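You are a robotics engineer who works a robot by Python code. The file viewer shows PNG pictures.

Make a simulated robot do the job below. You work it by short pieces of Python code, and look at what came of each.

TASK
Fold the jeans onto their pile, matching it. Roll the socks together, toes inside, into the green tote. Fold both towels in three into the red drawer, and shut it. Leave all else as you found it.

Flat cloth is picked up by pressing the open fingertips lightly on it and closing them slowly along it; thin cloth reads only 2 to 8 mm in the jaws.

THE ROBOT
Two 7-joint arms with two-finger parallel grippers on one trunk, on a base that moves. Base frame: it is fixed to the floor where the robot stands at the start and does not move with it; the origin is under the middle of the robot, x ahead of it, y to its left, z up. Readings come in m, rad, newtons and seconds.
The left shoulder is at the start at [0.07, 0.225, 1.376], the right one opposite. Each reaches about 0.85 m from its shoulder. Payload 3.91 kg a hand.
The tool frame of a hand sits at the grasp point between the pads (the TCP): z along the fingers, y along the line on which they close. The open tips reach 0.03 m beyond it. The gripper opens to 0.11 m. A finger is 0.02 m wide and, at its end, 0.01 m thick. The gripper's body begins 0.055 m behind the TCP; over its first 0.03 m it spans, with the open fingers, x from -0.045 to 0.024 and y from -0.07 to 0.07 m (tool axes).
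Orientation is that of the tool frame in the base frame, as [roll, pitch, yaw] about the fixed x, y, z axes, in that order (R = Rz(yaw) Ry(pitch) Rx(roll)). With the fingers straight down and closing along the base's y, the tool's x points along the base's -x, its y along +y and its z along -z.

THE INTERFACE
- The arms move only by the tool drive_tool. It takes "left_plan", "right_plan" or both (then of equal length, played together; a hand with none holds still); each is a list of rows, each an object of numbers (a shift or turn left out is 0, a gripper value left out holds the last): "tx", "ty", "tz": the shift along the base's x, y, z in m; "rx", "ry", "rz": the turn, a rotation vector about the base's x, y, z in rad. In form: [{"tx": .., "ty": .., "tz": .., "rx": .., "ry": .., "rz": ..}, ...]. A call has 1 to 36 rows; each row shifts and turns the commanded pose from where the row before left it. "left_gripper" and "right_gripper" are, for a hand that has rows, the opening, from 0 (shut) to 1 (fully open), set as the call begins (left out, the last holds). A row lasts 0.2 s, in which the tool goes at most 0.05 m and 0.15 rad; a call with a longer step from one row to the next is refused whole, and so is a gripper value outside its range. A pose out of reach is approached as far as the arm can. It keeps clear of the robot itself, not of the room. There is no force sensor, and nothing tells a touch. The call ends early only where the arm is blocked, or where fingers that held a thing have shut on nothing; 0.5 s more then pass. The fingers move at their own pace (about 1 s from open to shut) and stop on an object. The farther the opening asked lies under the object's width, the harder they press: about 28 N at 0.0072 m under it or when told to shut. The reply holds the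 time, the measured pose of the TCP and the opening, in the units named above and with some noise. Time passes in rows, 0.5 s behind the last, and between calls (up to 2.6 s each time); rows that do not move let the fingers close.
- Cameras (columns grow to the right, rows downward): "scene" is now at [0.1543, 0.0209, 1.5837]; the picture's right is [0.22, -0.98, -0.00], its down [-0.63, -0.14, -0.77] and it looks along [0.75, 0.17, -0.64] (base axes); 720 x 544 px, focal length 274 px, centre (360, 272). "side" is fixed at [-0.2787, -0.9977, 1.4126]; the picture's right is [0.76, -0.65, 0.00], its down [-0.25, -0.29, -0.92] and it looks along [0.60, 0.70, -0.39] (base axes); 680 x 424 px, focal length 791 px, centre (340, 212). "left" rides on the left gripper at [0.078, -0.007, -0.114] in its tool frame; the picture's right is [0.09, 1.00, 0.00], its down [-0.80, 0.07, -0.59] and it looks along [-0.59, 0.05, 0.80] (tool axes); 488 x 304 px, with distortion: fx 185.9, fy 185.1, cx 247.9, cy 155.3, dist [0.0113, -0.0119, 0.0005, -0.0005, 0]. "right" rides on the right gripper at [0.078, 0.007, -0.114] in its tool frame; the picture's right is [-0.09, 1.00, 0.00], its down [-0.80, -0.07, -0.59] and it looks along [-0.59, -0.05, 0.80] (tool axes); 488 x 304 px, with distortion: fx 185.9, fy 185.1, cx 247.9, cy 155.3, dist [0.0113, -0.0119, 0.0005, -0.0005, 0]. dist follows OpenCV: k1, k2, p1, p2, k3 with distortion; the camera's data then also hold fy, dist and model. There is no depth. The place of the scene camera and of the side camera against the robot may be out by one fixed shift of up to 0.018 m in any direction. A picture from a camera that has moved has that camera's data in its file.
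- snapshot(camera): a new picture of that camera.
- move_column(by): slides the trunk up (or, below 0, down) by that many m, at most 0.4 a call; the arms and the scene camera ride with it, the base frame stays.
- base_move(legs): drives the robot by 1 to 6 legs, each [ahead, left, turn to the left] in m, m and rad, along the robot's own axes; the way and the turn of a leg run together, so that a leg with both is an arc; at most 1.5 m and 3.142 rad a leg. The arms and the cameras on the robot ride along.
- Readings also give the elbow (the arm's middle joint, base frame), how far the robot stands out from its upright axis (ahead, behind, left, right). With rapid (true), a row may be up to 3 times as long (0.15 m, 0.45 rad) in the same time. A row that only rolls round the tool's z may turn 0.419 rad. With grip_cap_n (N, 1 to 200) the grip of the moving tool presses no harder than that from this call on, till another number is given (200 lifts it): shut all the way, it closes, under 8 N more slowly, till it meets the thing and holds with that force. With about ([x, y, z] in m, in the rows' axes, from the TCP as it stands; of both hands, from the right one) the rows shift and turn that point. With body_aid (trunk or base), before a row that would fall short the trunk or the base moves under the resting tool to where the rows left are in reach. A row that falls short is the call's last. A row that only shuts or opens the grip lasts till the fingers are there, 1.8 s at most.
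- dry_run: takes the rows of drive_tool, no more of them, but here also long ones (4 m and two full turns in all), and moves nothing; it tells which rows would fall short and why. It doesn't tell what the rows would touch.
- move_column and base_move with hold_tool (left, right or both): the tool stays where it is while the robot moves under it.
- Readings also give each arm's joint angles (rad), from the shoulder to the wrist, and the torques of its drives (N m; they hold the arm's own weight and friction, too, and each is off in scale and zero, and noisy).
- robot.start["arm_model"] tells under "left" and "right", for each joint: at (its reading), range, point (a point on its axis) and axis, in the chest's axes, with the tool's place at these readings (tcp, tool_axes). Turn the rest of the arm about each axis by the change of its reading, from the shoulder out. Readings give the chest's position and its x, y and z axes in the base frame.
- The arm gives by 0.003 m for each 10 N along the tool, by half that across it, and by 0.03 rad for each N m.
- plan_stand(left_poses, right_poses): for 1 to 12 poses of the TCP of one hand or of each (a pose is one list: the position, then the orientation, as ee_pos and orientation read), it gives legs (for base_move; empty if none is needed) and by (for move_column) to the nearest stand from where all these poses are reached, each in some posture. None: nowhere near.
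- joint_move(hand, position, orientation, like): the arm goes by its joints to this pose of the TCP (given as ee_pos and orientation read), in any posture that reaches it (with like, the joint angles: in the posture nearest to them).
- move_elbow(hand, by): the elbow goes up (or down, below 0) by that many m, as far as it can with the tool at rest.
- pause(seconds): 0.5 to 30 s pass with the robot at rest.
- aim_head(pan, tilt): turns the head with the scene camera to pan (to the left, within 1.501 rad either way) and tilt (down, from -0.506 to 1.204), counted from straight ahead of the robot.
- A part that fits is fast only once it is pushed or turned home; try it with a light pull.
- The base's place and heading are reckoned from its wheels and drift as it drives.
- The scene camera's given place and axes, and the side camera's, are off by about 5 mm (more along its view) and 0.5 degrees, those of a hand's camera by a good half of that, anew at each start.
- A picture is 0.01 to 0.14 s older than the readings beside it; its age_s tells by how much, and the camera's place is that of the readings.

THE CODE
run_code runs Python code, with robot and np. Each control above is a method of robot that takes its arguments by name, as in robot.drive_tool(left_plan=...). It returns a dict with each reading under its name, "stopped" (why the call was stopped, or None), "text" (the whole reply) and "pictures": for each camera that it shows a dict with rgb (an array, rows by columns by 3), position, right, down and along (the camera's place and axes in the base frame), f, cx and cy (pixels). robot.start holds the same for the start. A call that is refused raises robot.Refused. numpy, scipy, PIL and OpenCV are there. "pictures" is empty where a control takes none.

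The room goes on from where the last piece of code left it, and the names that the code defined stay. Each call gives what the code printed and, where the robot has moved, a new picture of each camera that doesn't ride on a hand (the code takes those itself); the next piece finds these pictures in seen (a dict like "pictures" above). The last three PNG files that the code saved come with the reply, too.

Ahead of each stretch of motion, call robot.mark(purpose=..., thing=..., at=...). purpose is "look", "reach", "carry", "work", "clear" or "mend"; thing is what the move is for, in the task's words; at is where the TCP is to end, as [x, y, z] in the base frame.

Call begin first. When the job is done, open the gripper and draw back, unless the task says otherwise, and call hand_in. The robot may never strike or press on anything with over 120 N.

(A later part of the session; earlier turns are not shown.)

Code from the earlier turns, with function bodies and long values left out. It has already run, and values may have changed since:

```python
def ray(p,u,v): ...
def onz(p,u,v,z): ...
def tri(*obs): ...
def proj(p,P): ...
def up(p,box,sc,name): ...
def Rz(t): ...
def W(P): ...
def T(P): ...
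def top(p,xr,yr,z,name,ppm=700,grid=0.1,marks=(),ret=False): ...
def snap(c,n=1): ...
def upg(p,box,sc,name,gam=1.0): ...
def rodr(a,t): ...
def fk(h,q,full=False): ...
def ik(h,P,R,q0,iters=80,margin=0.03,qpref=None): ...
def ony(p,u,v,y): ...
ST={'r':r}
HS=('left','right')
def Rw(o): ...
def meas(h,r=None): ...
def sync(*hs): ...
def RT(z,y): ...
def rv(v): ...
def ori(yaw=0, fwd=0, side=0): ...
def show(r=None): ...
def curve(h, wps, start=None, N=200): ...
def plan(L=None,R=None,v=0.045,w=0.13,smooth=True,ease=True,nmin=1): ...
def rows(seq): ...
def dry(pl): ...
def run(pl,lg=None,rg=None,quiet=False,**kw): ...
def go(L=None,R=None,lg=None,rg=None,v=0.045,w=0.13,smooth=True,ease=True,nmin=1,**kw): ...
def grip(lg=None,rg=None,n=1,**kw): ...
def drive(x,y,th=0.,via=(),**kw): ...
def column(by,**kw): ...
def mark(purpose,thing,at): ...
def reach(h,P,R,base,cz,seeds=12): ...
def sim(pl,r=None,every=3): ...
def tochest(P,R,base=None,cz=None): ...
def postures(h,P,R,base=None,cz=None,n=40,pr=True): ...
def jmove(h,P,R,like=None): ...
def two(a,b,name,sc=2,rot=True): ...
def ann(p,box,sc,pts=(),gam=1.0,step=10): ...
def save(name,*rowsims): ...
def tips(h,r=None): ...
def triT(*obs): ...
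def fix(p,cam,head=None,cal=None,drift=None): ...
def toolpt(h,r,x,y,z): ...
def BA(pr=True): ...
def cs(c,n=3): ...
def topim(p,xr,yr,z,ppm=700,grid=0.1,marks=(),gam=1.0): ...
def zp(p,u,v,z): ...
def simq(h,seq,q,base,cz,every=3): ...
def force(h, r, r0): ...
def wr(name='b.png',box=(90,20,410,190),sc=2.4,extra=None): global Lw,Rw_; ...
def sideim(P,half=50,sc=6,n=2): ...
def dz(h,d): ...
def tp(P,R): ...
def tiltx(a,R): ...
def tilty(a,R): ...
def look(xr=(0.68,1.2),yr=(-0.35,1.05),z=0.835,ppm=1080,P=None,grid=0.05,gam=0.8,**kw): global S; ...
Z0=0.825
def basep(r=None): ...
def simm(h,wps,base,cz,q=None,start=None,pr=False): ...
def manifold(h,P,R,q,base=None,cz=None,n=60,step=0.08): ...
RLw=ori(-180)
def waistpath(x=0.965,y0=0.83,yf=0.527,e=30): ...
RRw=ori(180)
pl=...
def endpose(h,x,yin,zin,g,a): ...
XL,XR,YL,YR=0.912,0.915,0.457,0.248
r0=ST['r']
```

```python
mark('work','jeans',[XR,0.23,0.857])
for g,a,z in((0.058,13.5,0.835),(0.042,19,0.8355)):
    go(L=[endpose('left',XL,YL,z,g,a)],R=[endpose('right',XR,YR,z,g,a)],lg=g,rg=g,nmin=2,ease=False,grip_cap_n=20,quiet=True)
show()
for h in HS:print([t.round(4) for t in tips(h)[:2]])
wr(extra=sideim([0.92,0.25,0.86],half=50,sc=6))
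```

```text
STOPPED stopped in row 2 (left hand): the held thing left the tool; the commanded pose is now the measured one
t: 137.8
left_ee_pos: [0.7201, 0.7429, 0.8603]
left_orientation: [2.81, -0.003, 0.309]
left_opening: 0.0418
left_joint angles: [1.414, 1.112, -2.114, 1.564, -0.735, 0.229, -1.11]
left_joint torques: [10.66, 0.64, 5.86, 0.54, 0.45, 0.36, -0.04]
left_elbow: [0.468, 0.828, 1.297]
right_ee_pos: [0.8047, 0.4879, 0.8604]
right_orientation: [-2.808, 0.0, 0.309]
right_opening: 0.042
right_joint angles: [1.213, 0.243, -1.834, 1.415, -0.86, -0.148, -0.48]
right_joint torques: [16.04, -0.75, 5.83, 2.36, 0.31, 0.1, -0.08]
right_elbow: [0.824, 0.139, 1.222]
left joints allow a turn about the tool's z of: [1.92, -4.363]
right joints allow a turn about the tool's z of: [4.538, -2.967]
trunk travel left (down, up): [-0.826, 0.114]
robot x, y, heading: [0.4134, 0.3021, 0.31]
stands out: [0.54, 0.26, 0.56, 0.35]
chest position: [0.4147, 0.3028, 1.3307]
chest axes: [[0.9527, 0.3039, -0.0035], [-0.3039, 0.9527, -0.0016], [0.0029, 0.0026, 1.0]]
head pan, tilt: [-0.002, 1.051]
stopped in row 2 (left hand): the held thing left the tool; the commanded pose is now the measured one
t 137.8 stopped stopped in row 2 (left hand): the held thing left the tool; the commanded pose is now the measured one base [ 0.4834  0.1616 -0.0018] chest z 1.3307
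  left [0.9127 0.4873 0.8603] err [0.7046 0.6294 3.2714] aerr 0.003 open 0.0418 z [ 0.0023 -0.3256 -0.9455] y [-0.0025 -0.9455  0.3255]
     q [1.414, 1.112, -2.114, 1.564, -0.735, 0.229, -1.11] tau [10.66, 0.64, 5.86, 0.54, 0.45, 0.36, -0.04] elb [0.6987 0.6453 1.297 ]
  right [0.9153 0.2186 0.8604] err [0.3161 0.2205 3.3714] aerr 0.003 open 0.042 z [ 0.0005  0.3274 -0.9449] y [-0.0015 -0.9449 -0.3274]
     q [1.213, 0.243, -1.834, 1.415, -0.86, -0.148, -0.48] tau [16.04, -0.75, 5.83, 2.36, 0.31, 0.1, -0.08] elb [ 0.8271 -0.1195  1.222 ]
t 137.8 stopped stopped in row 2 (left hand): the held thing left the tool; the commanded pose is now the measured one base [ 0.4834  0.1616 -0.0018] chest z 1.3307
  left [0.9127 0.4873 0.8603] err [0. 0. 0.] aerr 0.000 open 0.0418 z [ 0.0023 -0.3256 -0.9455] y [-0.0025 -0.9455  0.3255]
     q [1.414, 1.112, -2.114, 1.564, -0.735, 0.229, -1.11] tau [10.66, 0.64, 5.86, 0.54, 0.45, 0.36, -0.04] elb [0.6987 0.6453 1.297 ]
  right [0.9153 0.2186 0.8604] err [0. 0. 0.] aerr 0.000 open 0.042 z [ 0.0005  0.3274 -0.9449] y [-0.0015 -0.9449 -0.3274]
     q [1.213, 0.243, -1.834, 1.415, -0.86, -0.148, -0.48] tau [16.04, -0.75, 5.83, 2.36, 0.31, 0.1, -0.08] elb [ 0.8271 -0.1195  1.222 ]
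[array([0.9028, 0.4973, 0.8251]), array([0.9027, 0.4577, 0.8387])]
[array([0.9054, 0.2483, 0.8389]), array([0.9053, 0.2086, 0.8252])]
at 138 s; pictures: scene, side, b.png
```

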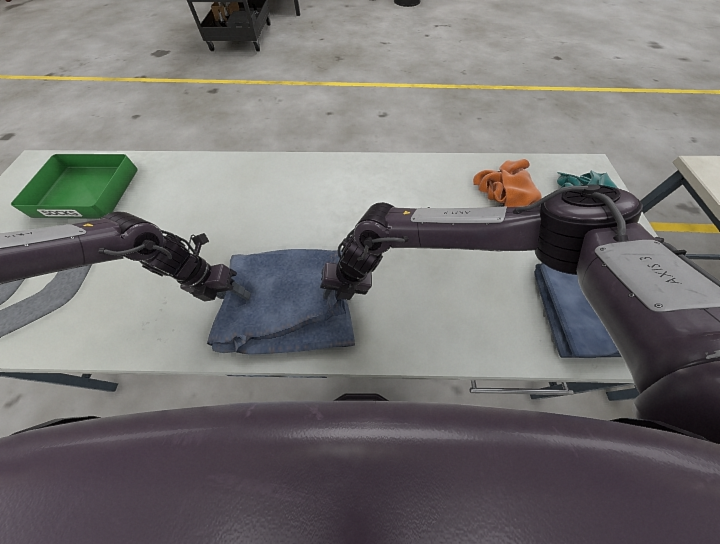

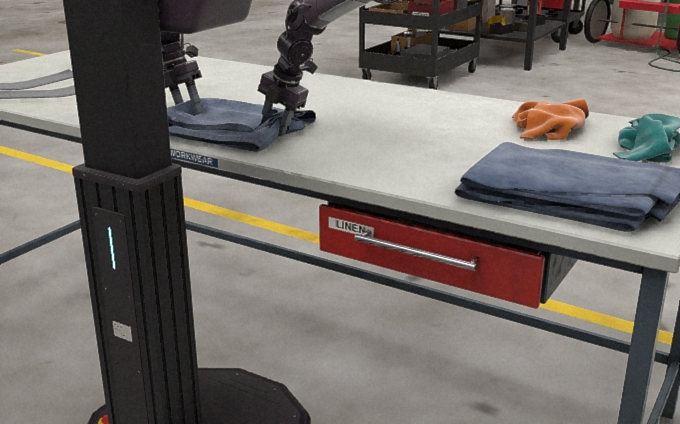

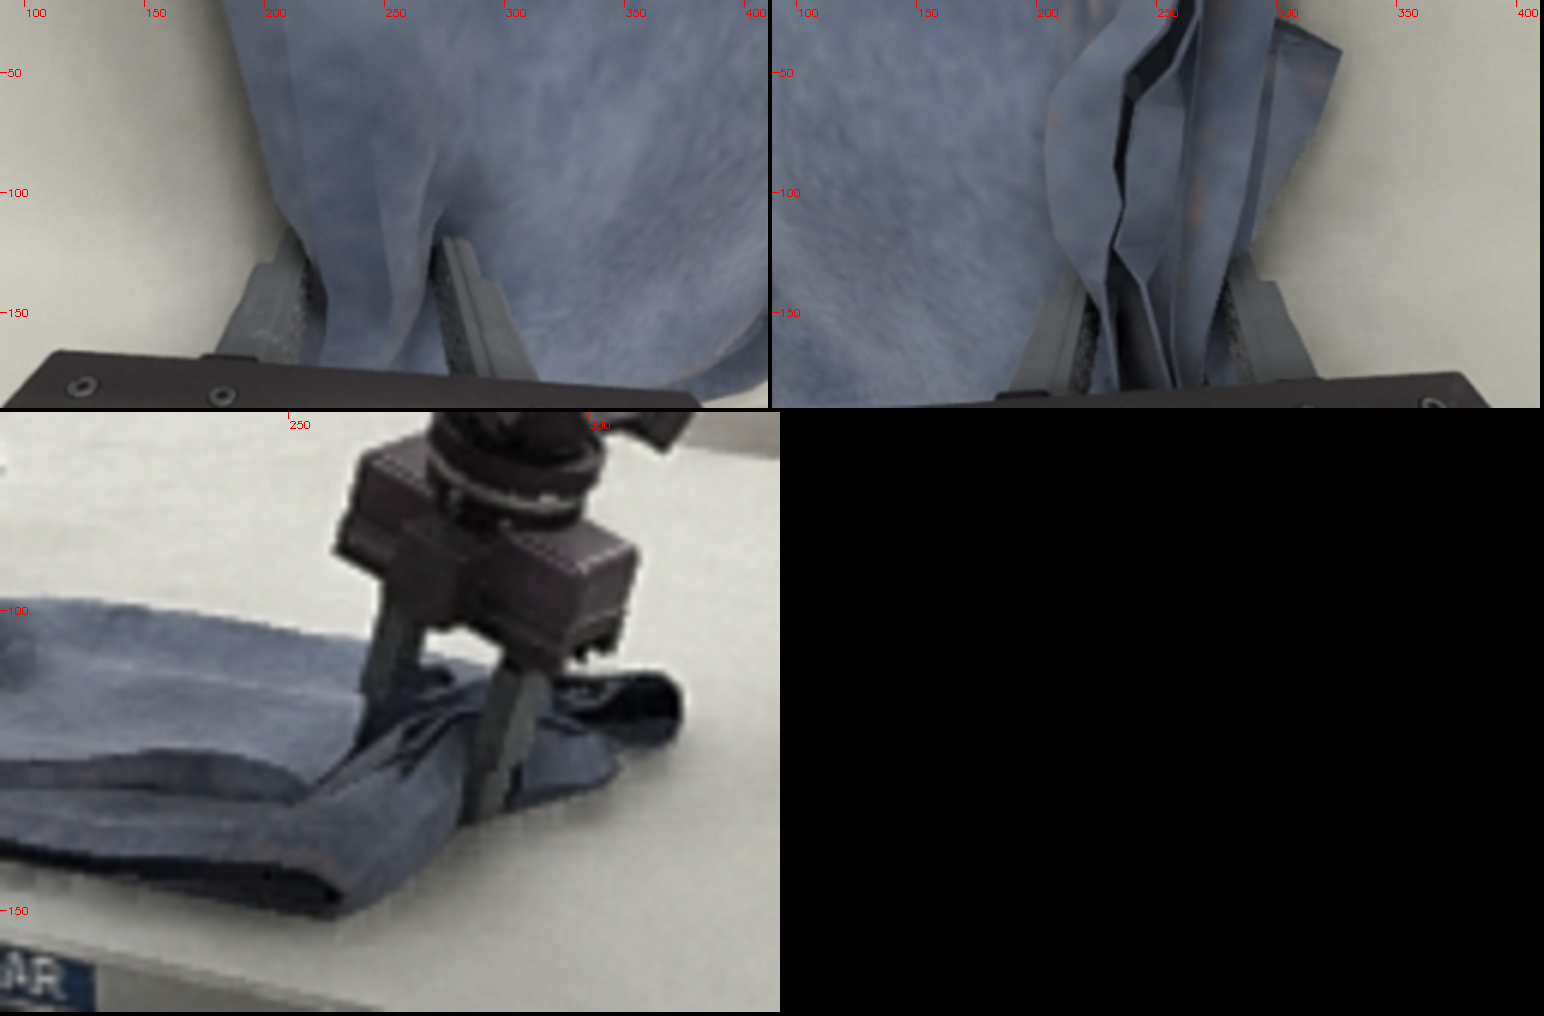

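```python
go(L=[endpose('left',XL,YL+0.003,0.837,0.024,27)],R=[endpose('right',XR,YR-0.003,0.837,0.024,27)],lg=0,rg=0,nmin=4,ease=False,grip_cap_n=20)
for h in HS:print([t.round(4) for t in tips(h)[:2]])
wr(extra=sideim([0.92,0.25,0.86],half=50,sc=6))
```

```text
t 143.3 stopped None base [ 0.4822  0.1605 -0.0019] chest z 1.3309
  left [0.9134 0.4831 0.8613] err [ 1.3827 -1.1632  3.0177] aerr 0.010 open 0.0178 z [ 0.0055 -0.4605 -0.8876] y [-0.0047 -0.8876  0.4605]
     q [1.365, 1.129, -2.091, 1.501, -0.665, 0.396, -1.157] tau [8.68, 2.54, 3.07, -0.63, -0.09, -0.47, -0.12] elb [0.692  0.6475 1.292 ]
  right [0.9161 0.2213 0.8609] err [1.0767 0.606  2.6177] aerr 0.007 open 0.0249 z [ 0.0029  0.457  -0.8895] y [ 0.0053 -0.8895 -0.457 ]
     q [1.169, 0.326, -1.817, 1.45, -0.723, -0.098, -0.571] tau [14.74, 0.64, 4.14, 2.02, -0.23, -0.19, -0.01] elb [ 0.8172 -0.1436  1.213 ]
[array([0.9036, 0.4772, 0.8305]), array([0.9035, 0.4614, 0.8387])]
[array([0.9061, 0.246 , 0.8399]), array([0.9062, 0.2239, 0.8285])]
at 144 s; pictures: scene, side, b.png
```

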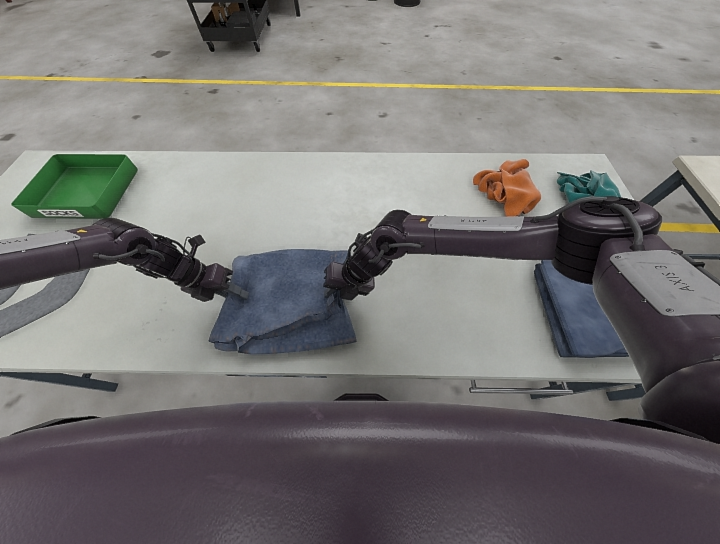

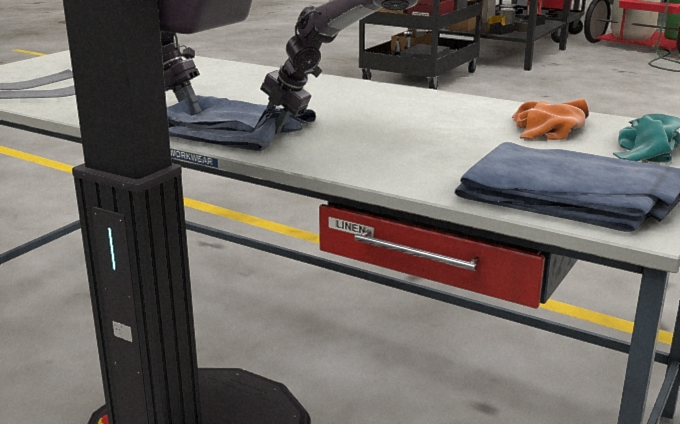

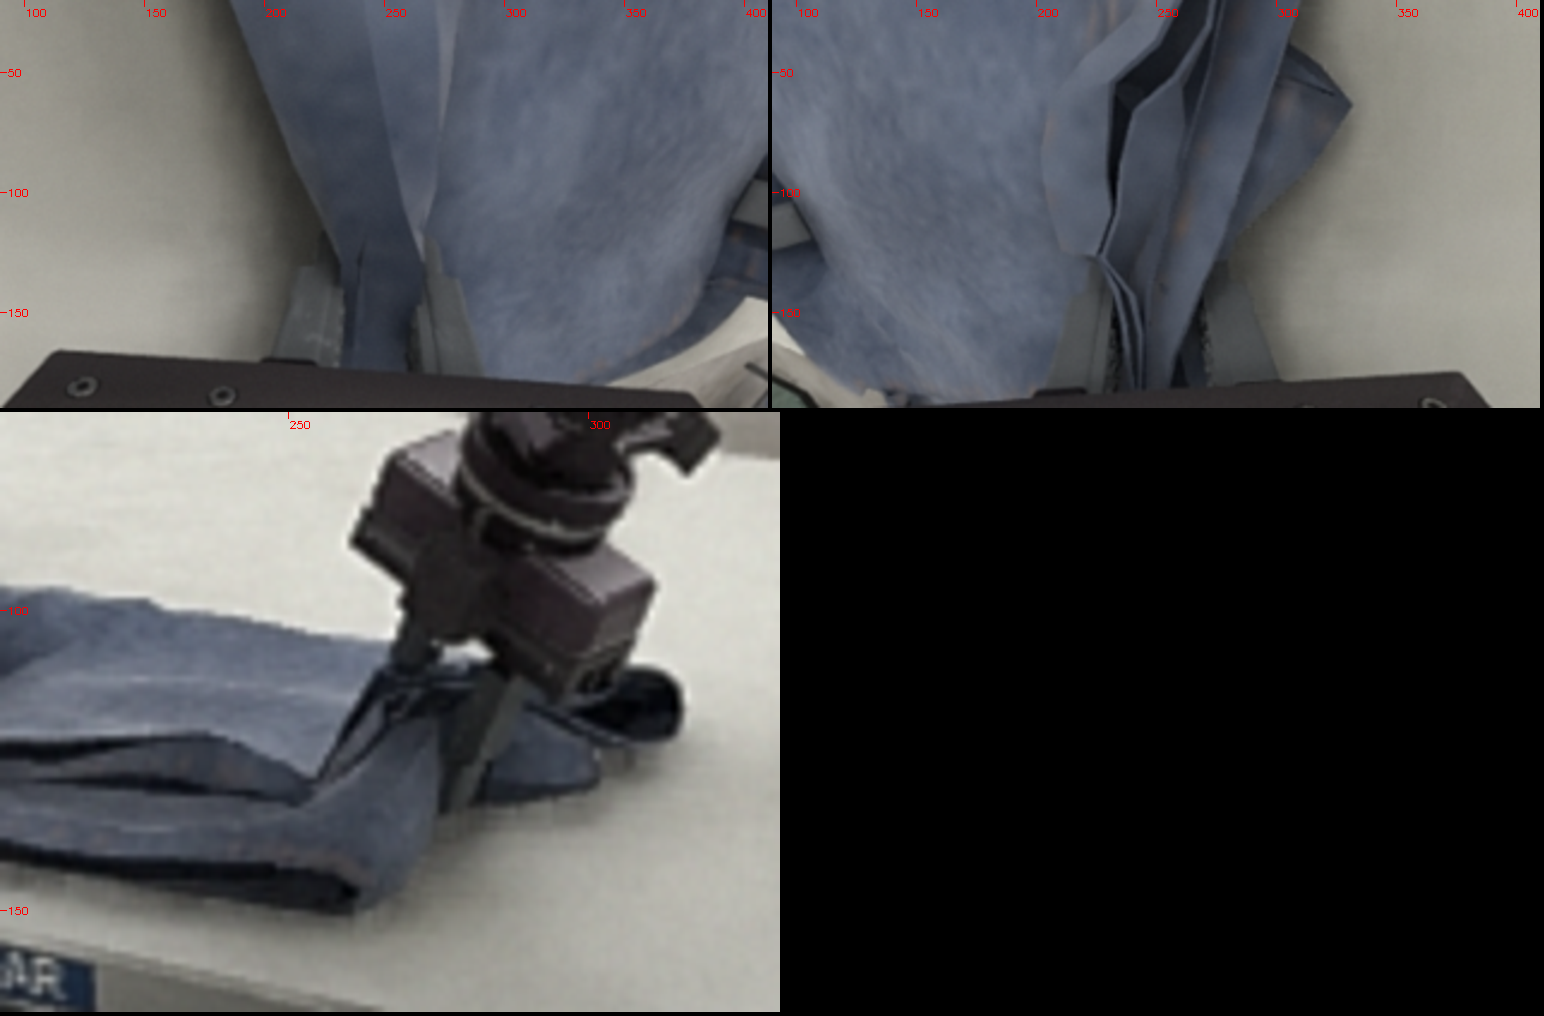

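```python
mark('carry','jeans',[XR,0.2,0.97])
pl=plan(L=[endpose('left',XL,YL+0.004,0.87,0.02,38),endpose('left',XL,YL+0.003,0.95,0.02,55)],R=[endpose('right',XR,YR-0.004,0.87,0.02,38),endpose('right',XR,YR-0.003,0.95,0.02,55)],v=0.02,w=0.08);d=dry(pl)
if 'every row' in d['text']:
    run(pl);look(yr=(-0.8,0.7),ppm=1000,P=[0.92,0.3,0.92],half=60,sc=5)
```

```text
DRY 9 rows: every row is in reach
t 146.3 stopped None base [ 0.4843  0.1615 -0.0019] chest z 1.3308
  left [0.9117 0.4894 0.9566] err [-0.2993 -0.9503 -2.4158] aerr 0.002 open 0.0156 z [ 0.0003 -0.8201 -0.5722] y [ 0.0002 -0.5722  0.8201]
     q [1.384, 1.281, -2.0, 1.447, -0.691, 0.953, -1.246] tau [11.03, 2.77, 7.99, -1.31, 0.66, 1.22, -0.03] elb [0.6539 0.666  1.304 ]
  right [0.9152 0.2156 0.9566] err [ 0.1915  0.9022 -2.4158] aerr 0.006 open 0.0196 z [-0.0015  0.8161 -0.5779] y [-0.0014 -0.5779 -0.8161]
     q [1.091, 0.654, -1.663, 1.707, -0.457, 0.169, -0.688] tau [17.91, 1.88, 9.01, 4.42, 1.52, 0.78, -0.06] elb [ 0.7727 -0.2333  1.214 ]
at 147 s; pictures: scene, side, a.png, b.png
```

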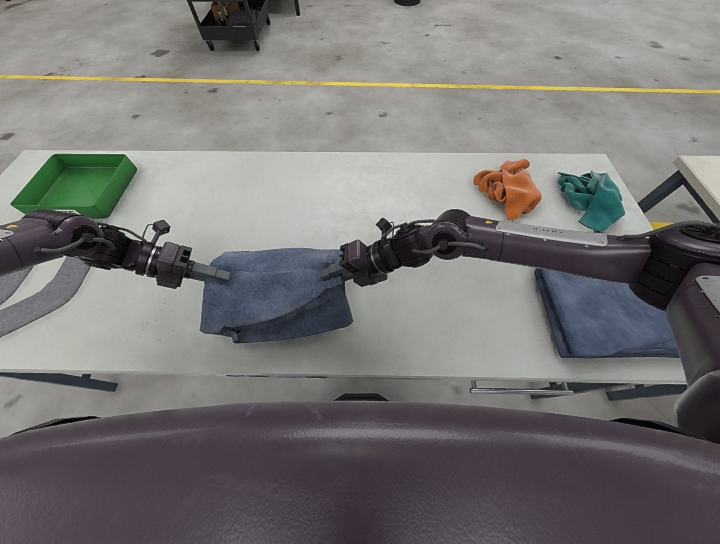

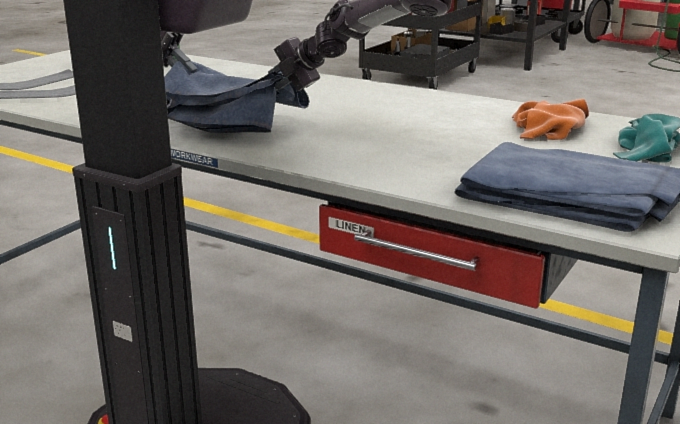

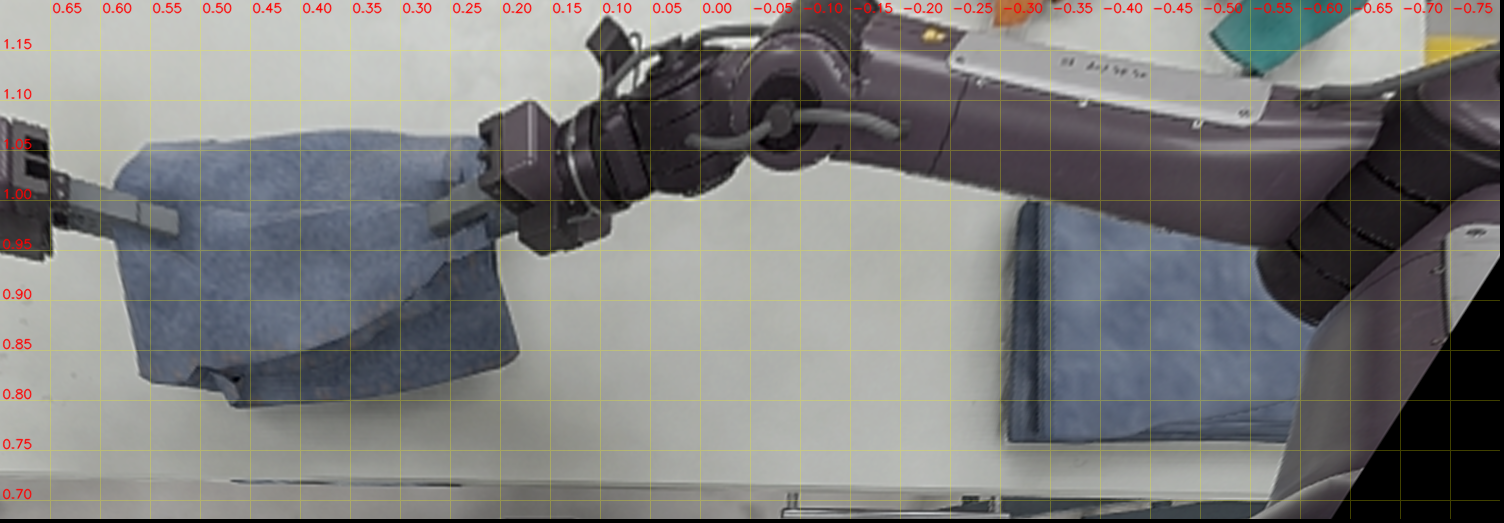

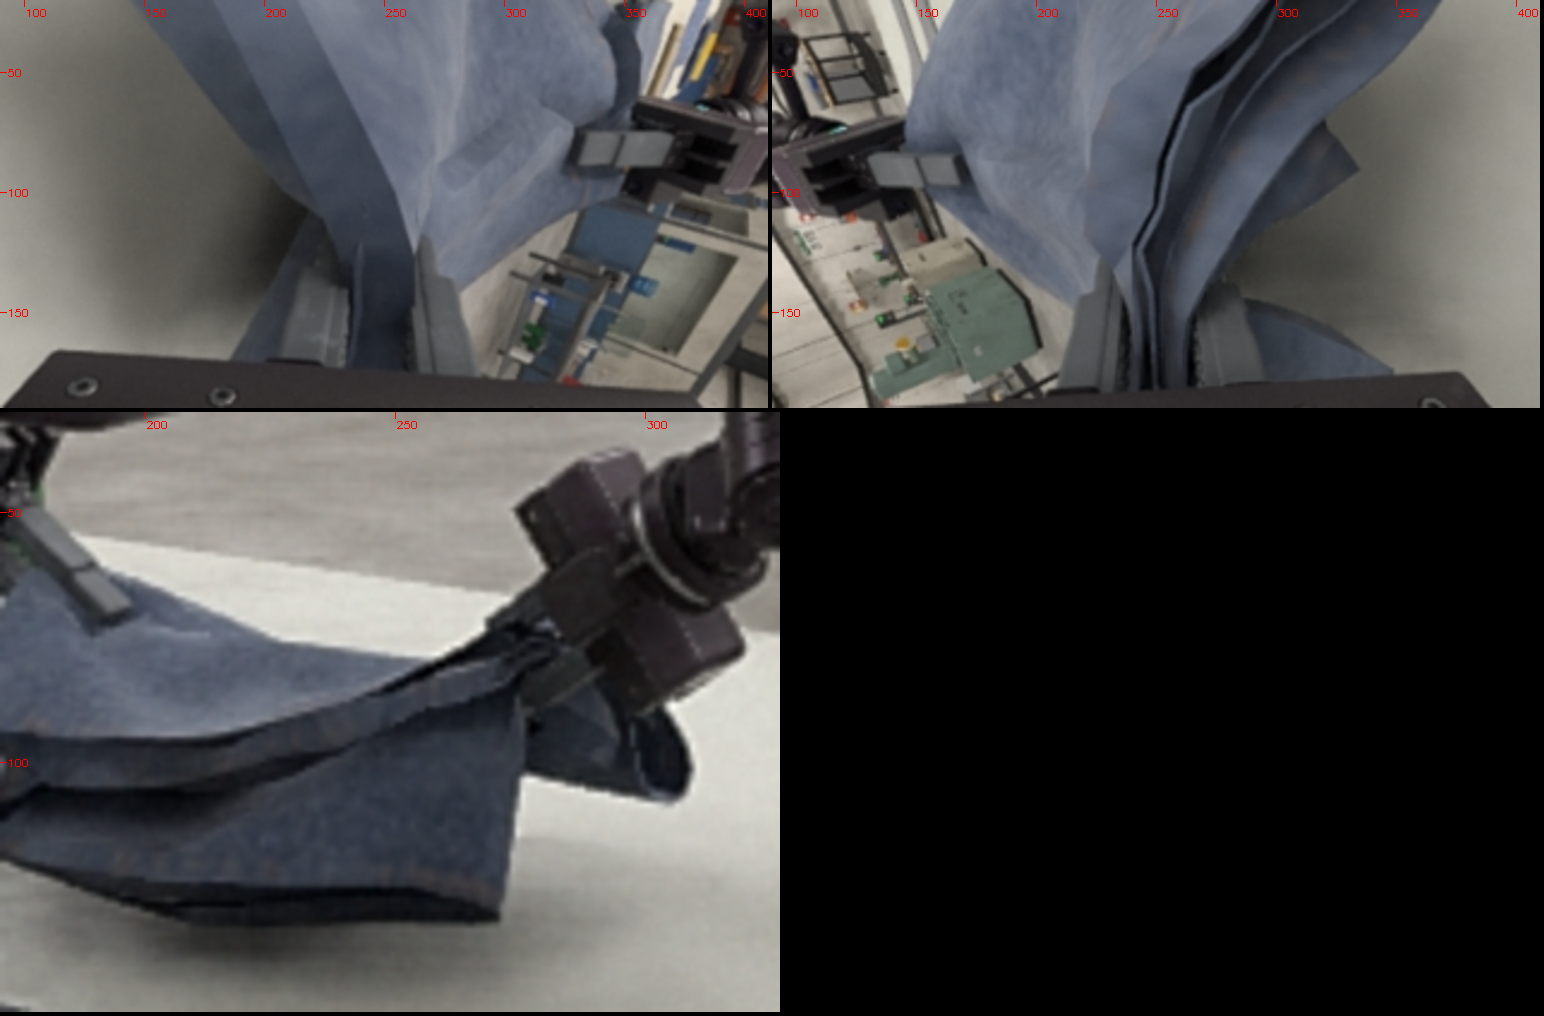

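```python
pl=plan(L=[endpose('left',XL+0.03,0.36,0.99,0.018,48),endpose('left',XL+0.05,0.16+0.078,1.02,0.018,40)],R=[endpose('right',XR+0.03,0.175,0.99,0.018,48),endpose('right',XR+0.05,0.16-0.078,1.02,0.018,40)],v=0.03,w=0.08);d=dry(pl)
mark('carry','jeans',[XR+0.05,0.06,1.04])
if 'every row' in d['text']:
    run(pl);look(yr=(-0.8,0.7),ppm=1000,P=[0.95,0.16,0.95],half=60,sc=5)
```

```text
DRY 11 rows: every row is in reach
t 154.1 stopped None base [ 0.4852  0.1594 -0.0019] chest z 1.3315
  left [0.962  0.2635 1.0355] err [-0.0312 -0.6915 -1.6962] aerr 0.004 open 0.0152 z [ 0.0024 -0.6401 -0.7683] y [-0.0002 -0.7683  0.6401]
     q [1.546, 0.953, -1.822, 1.817, -0.763, 0.36, -0.634] tau [14.44, 0.53, 9.77, 0.29, 1.33, 0.58, -0.05] elb [0.7433 0.6174 1.322 ]
  right [0.965  0.0554 1.0362] err [ 0.0129 -0.4239 -0.9962] aerr 0.004 open 0.0189 z [-0.0013  0.6416 -0.767 ] y [-0.0032 -0.767  -0.6416]
     q [1.419, 0.946, -1.648, 1.785, -0.866, 0.335, -0.682] tau [17.53, 2.61, 9.63, 2.33, 1.31, 0.61, -0.04] elb [ 0.7414 -0.2979  1.301 ]
at 154 s; pictures: scene, side, a.png, b.png
```

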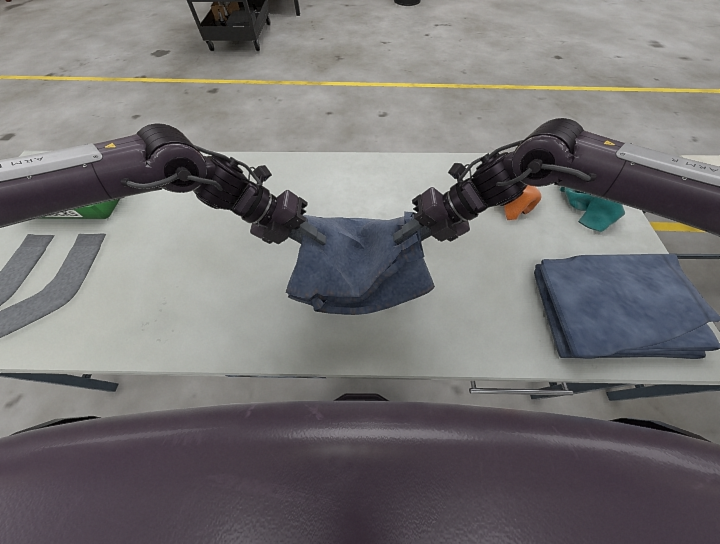

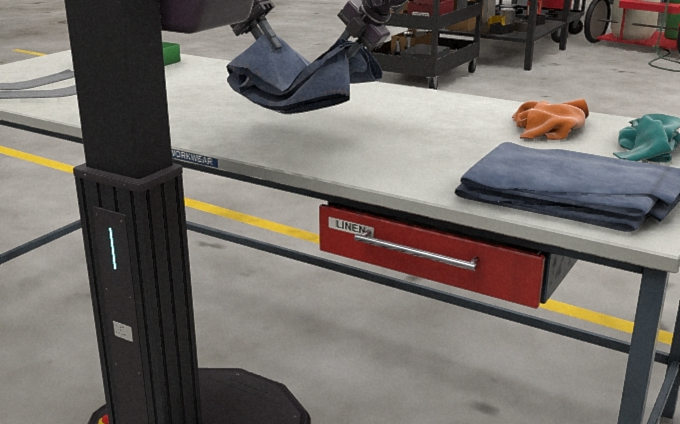

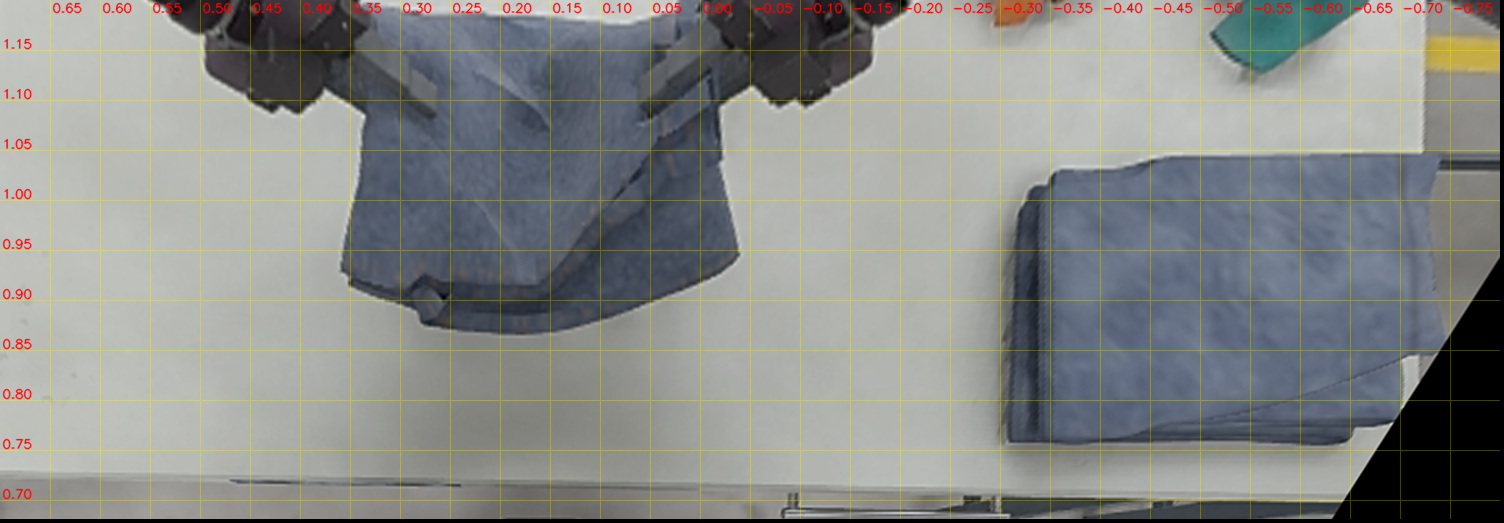

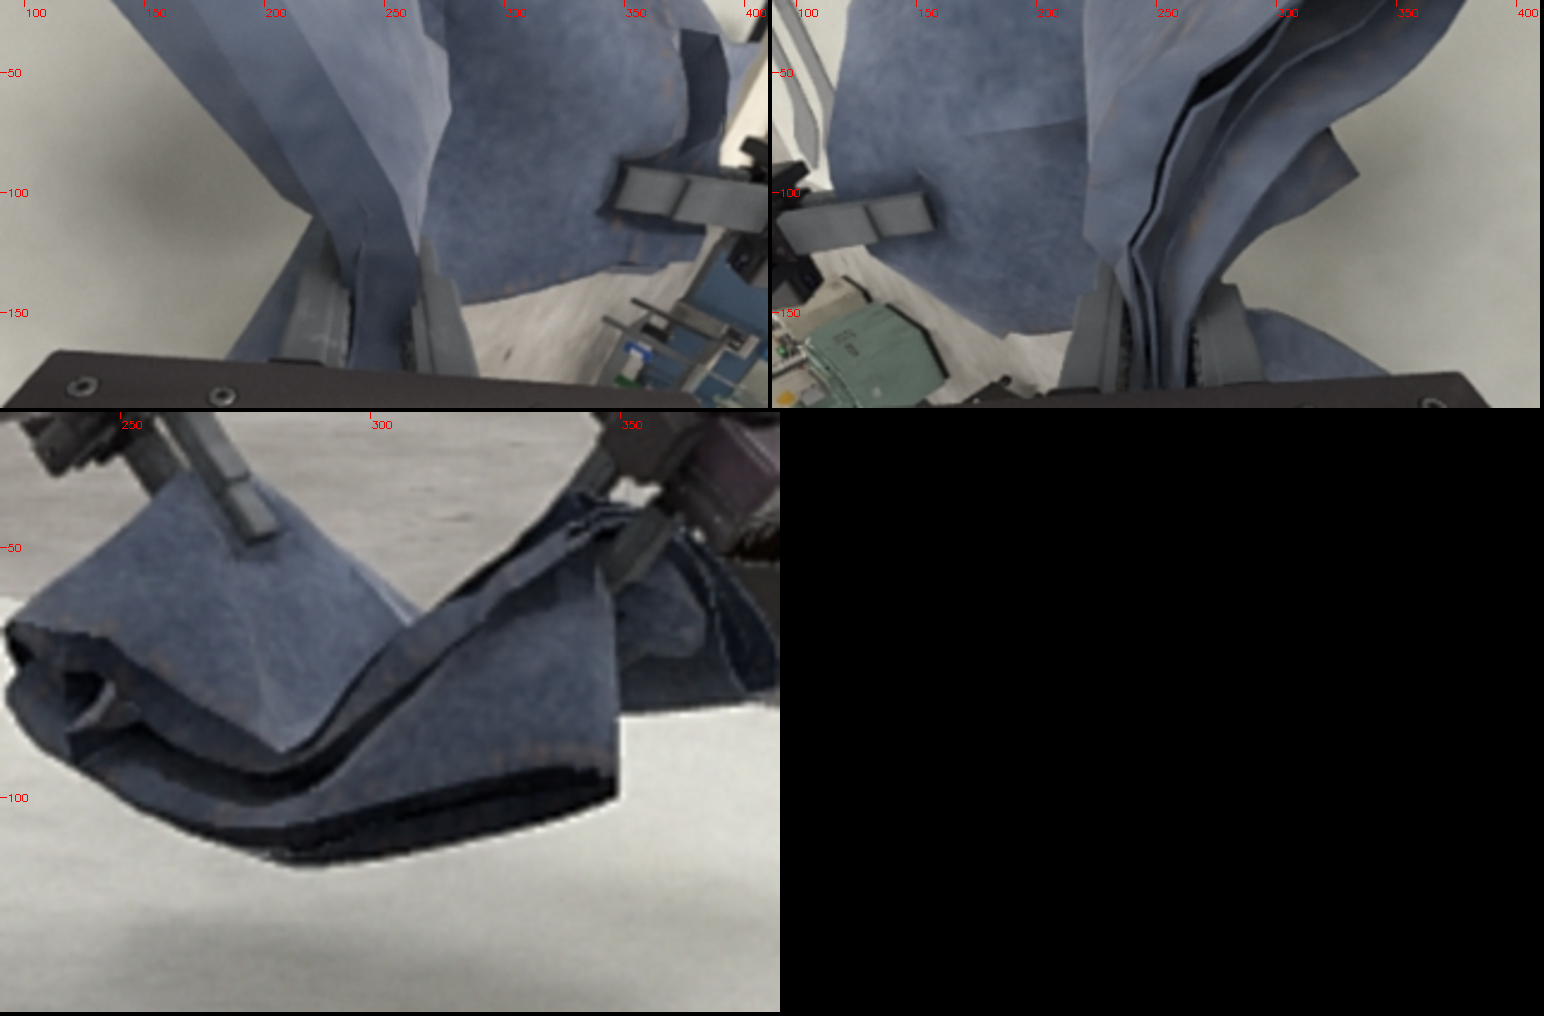

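```python
S8=cs('scene',5);D8=cs('side',4)
print('low',*triT((S8,352,315),(D8,287,113.5)))
print('near r corner',*triT((S8,434,288),(D8,349.5,99)))
save('a.png',[ann(S8,(520,240,720,370),4,gam=0.7,step=20),ann(D8,(445,130,680,240),3.3,gam=0.7,step=20)])
save('b.png',[topim(S8,(0.72,1.1),(-0.76,-0.26),0.875,1500,0.05,gam=0.7),topim(D8,(0.72,1.1),(-0.76,-0.26),0.875,1500,0.05,gam=0.7)],[topim(S8,(0.72,1.1),(-0.76,-0.26),0.83,1500,0.05,gam=0.7),topim(D8,(0.72,1.1),(-0.76,-0.26),0.83,1500,0.05,gam=0.7)])
```

```text
low [0.8551 0.1661 0.8942] [0.0179, 0.0179]
near r corner [ 0.8845 -0.0029  0.9495] [0.0003, 0.0003]
at 154 s; pictures: a.png, b.png
```

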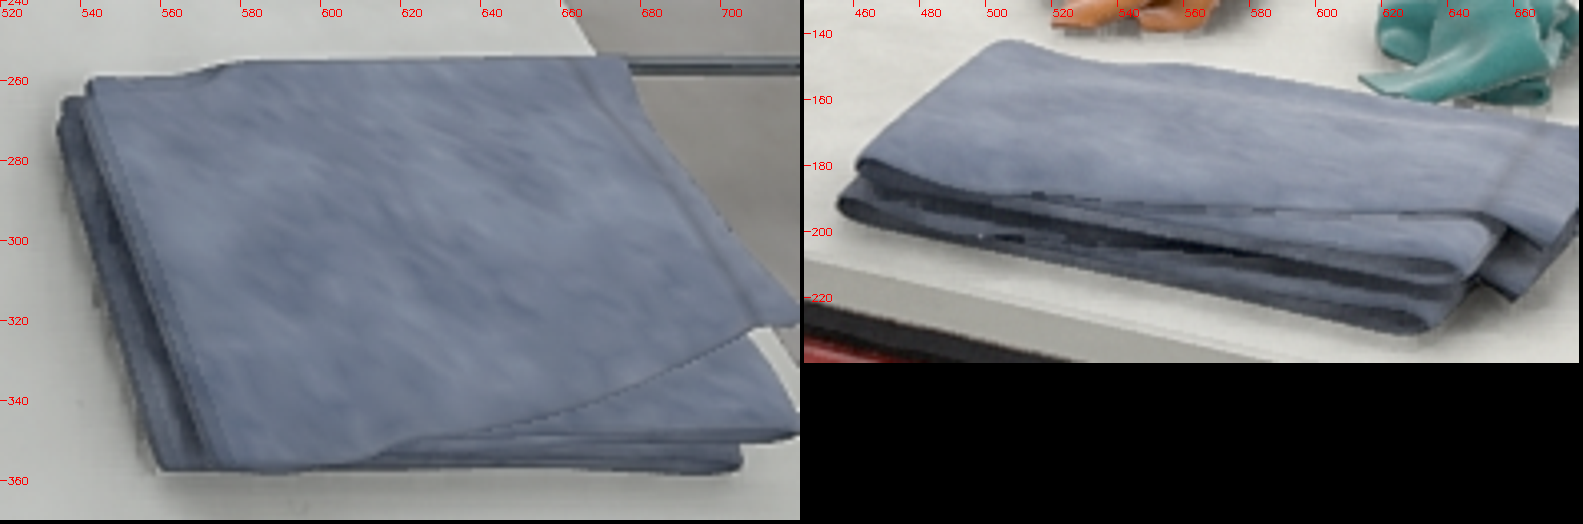

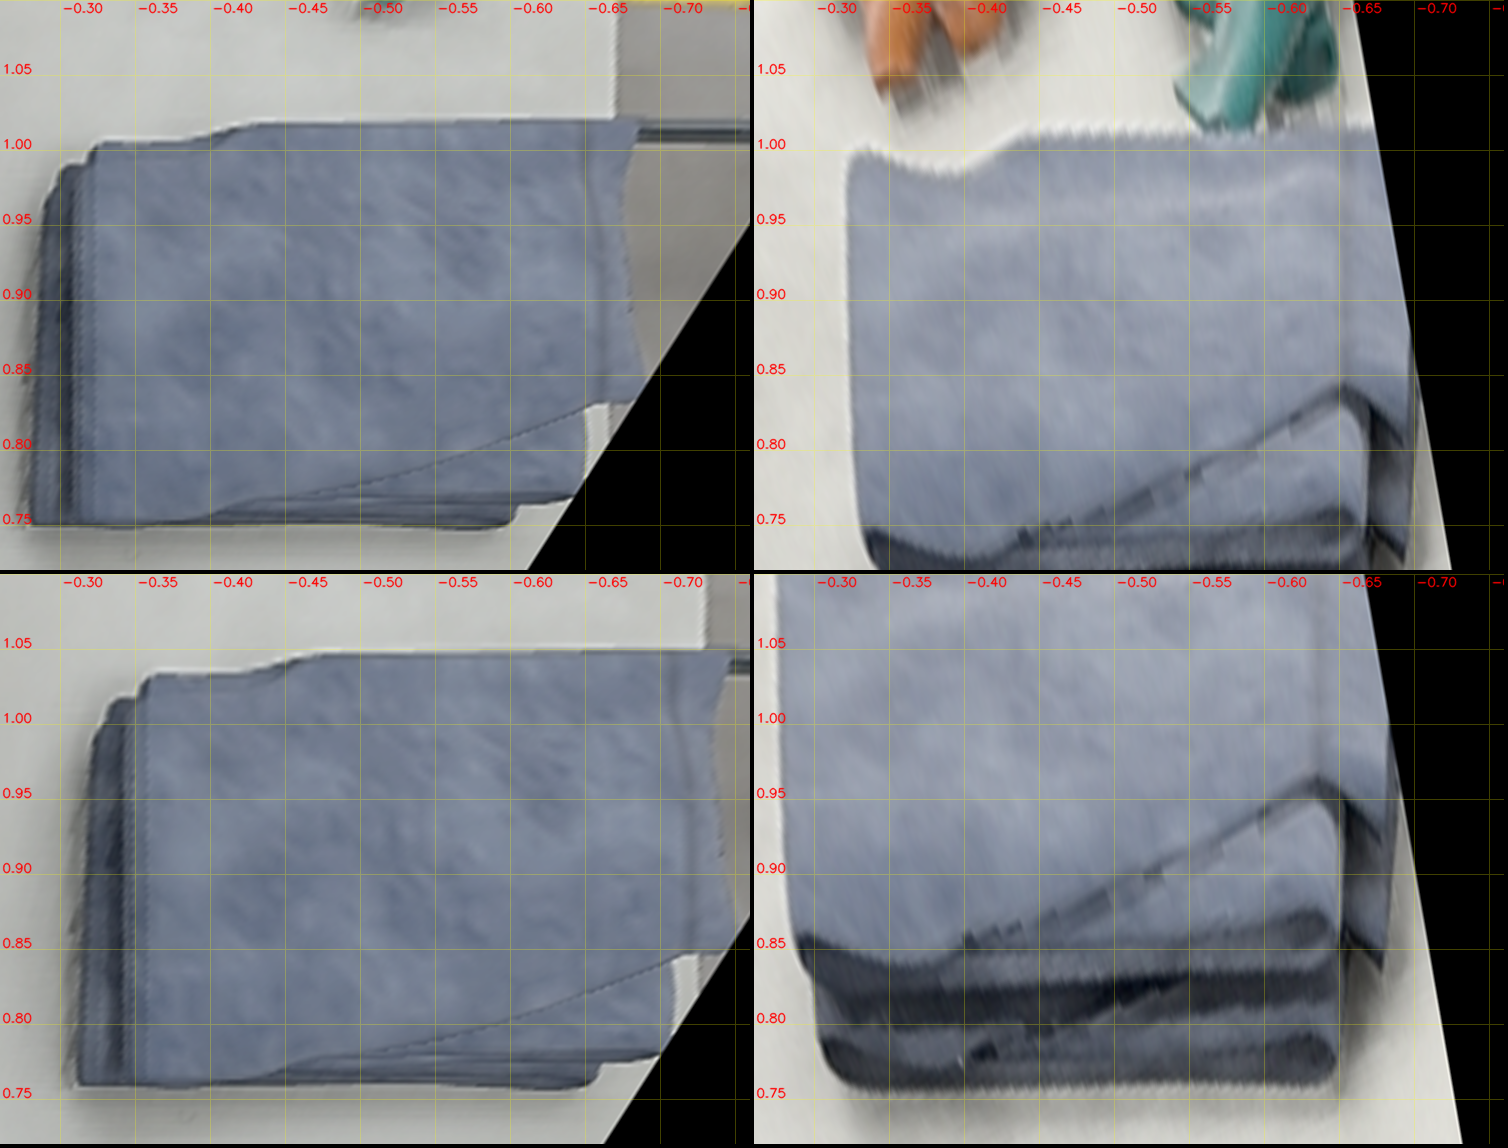

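```python
mark('carry','jeans',[0.885,-0.595,1.065])
go(L=dz('left',0.03),R=dz('right',0.03),v=0.02,quiet=True)
drive(0.41,-0.492,0.)
look(xr=(0.65,1.3),yr=(-1.1,0.1),z=0.875,ppm=1100,P=[0.885,-0.49,0.95],half=75,sc=4)
```

```text
t 159.4 stopped None base [ 0.4101 -0.4937 -0.0069] chest z 1.3315
  left [ 0.8878 -0.3918  1.066 ] err [0. 0. 0.] aerr 0.000 open 0.0152 z [-0.0008 -0.6401 -0.7683] y [-0.0041 -0.7683  0.6401]
     q [1.597, 0.972, -1.785, 1.85, -0.817, 0.386, -0.595] tau [14.84, -0.39, 9.62, -0.64, 1.29, 0.6, -0.08] elb [ 0.6667 -0.0334  1.332 ]
  right [ 0.8894 -0.5996  1.0661] err [0. 0. 0.] aerr 0.000 open 0.0189 z [ 0.002   0.6424 -0.7664] y [-0.007  -0.7664 -0.6424]
     q [1.464, 0.963, -1.611, 1.82, -0.918, 0.358, -0.642] tau [17.85, 1.74, 9.54, 1.55, 1.34, 0.75, -0.13] elb [ 0.6608 -0.9547  1.311 ]
at 160 s; pictures: scene, side, a.png, b.png
```

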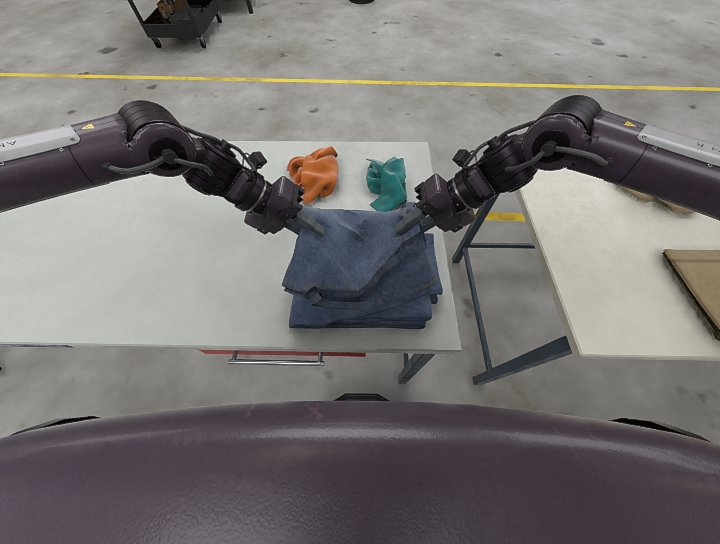

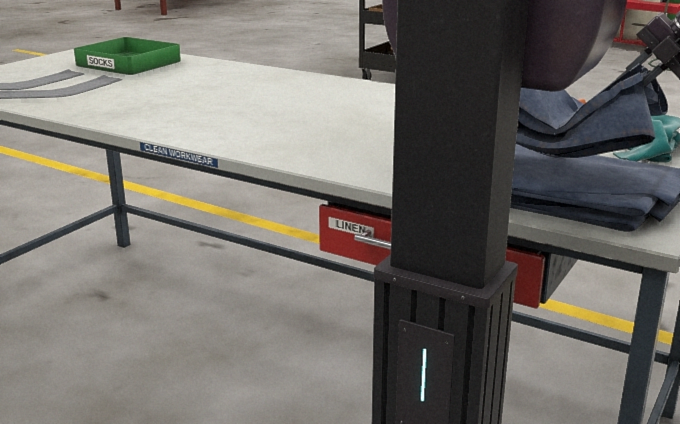

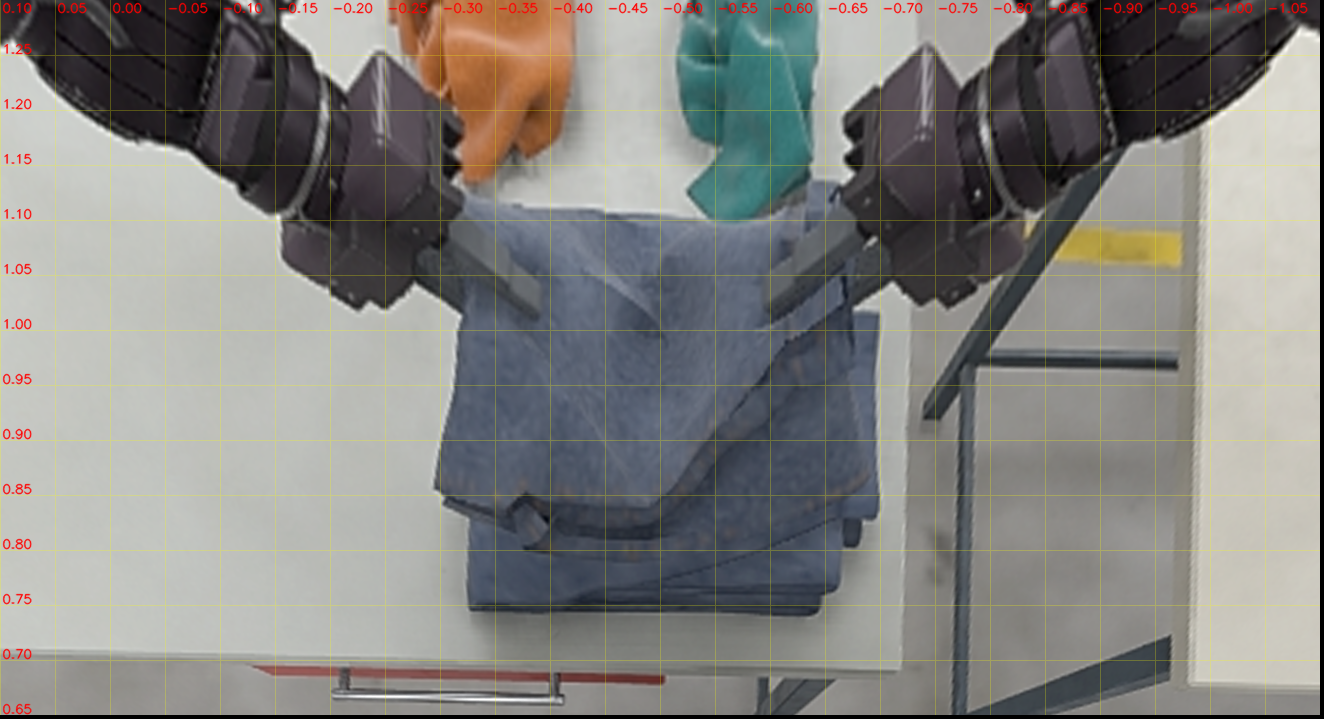

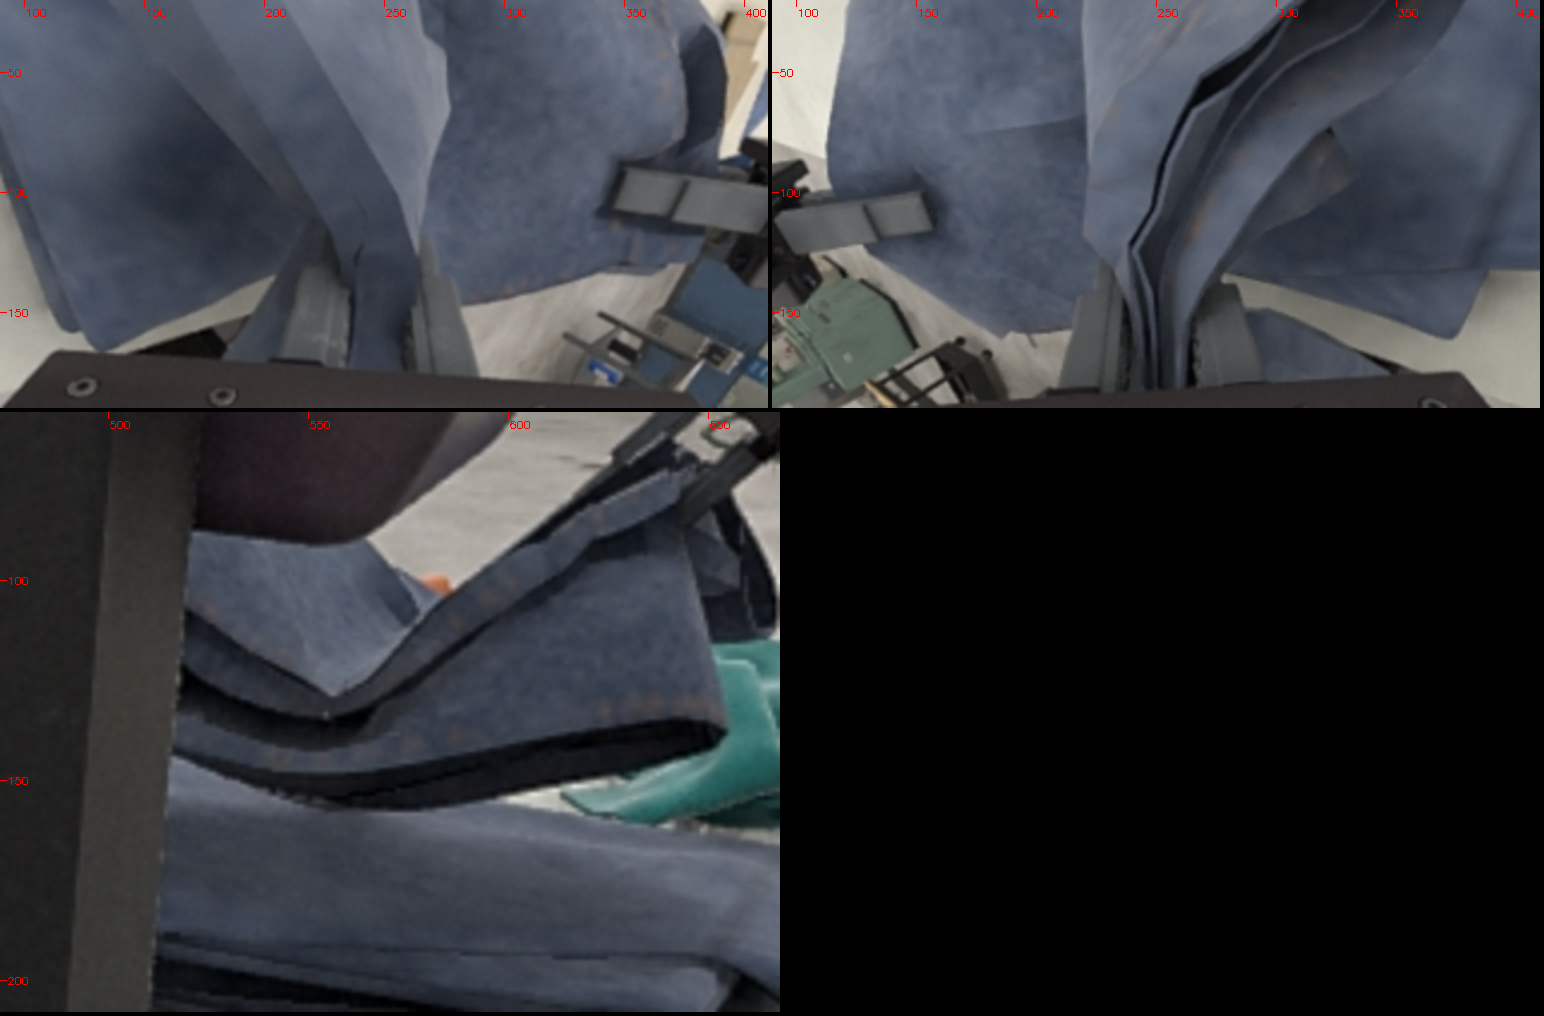

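```python
YC=-0.497
def both(x,sep,z,a,g=0.017): return endpose('left',x,YC+sep/2,z,g,a),endpose('right',x+0.002,YC-sep/2,z,g,a)
wp=[both(0.870,0.16,1.0,41),both(0.878,0.178,0.97,46),both(0.892,0.197,0.94,51)]
pl=plan(L=[w[0] for w in wp],R=[w[1] for w in wp],v=0.015,w=0.08);d=dry(pl)
mark('carry','jeans',[0.888,-0.63,0.915])
if 'every row' in d['text']:
    run(pl);look(xr=(0.65,1.2),yr=(-0.85,-0.15),z=0.885,ppm=1500,P=[0.885,-0.49,0.9],half=65,sc=5)
```

```text
DRY 11 rows: every row is in reach
t 162.4 stopped None base [ 0.4089 -0.493  -0.0068] chest z 1.3316
  left [ 0.8908 -0.369   0.9522] err [-1.1653  0.7952 -0.0739] aerr 0.002 open 0.0152 z [-0.0013 -0.7768 -0.6297] y [-0.001  -0.6297  0.7768]
     q [1.288, 0.949, -1.841, 1.599, -0.51, 0.531, -0.831] tau [13.91, 0.85, 8.78, 0.86, 1.54, 0.71, -0.12] elb [ 0.6623 -0.0372  1.273 ]
  right [ 0.8928 -0.6236  0.9527] err [-1.1848  0.5337  0.4261] aerr 0.005 open 0.0189 z [-0.0006  0.7749 -0.6321] y [ 0.0031 -0.6321 -0.7749]
     q [1.185, 0.942, -1.677, 1.566, -0.632, 0.515, -0.911] tau [17.69, 3.23, 8.21, 2.71, 1.17, 0.59, -0.06] elb [ 0.6526 -0.951   1.257 ]
at 164 s; pictures: scene, side, a.png, b.png
```

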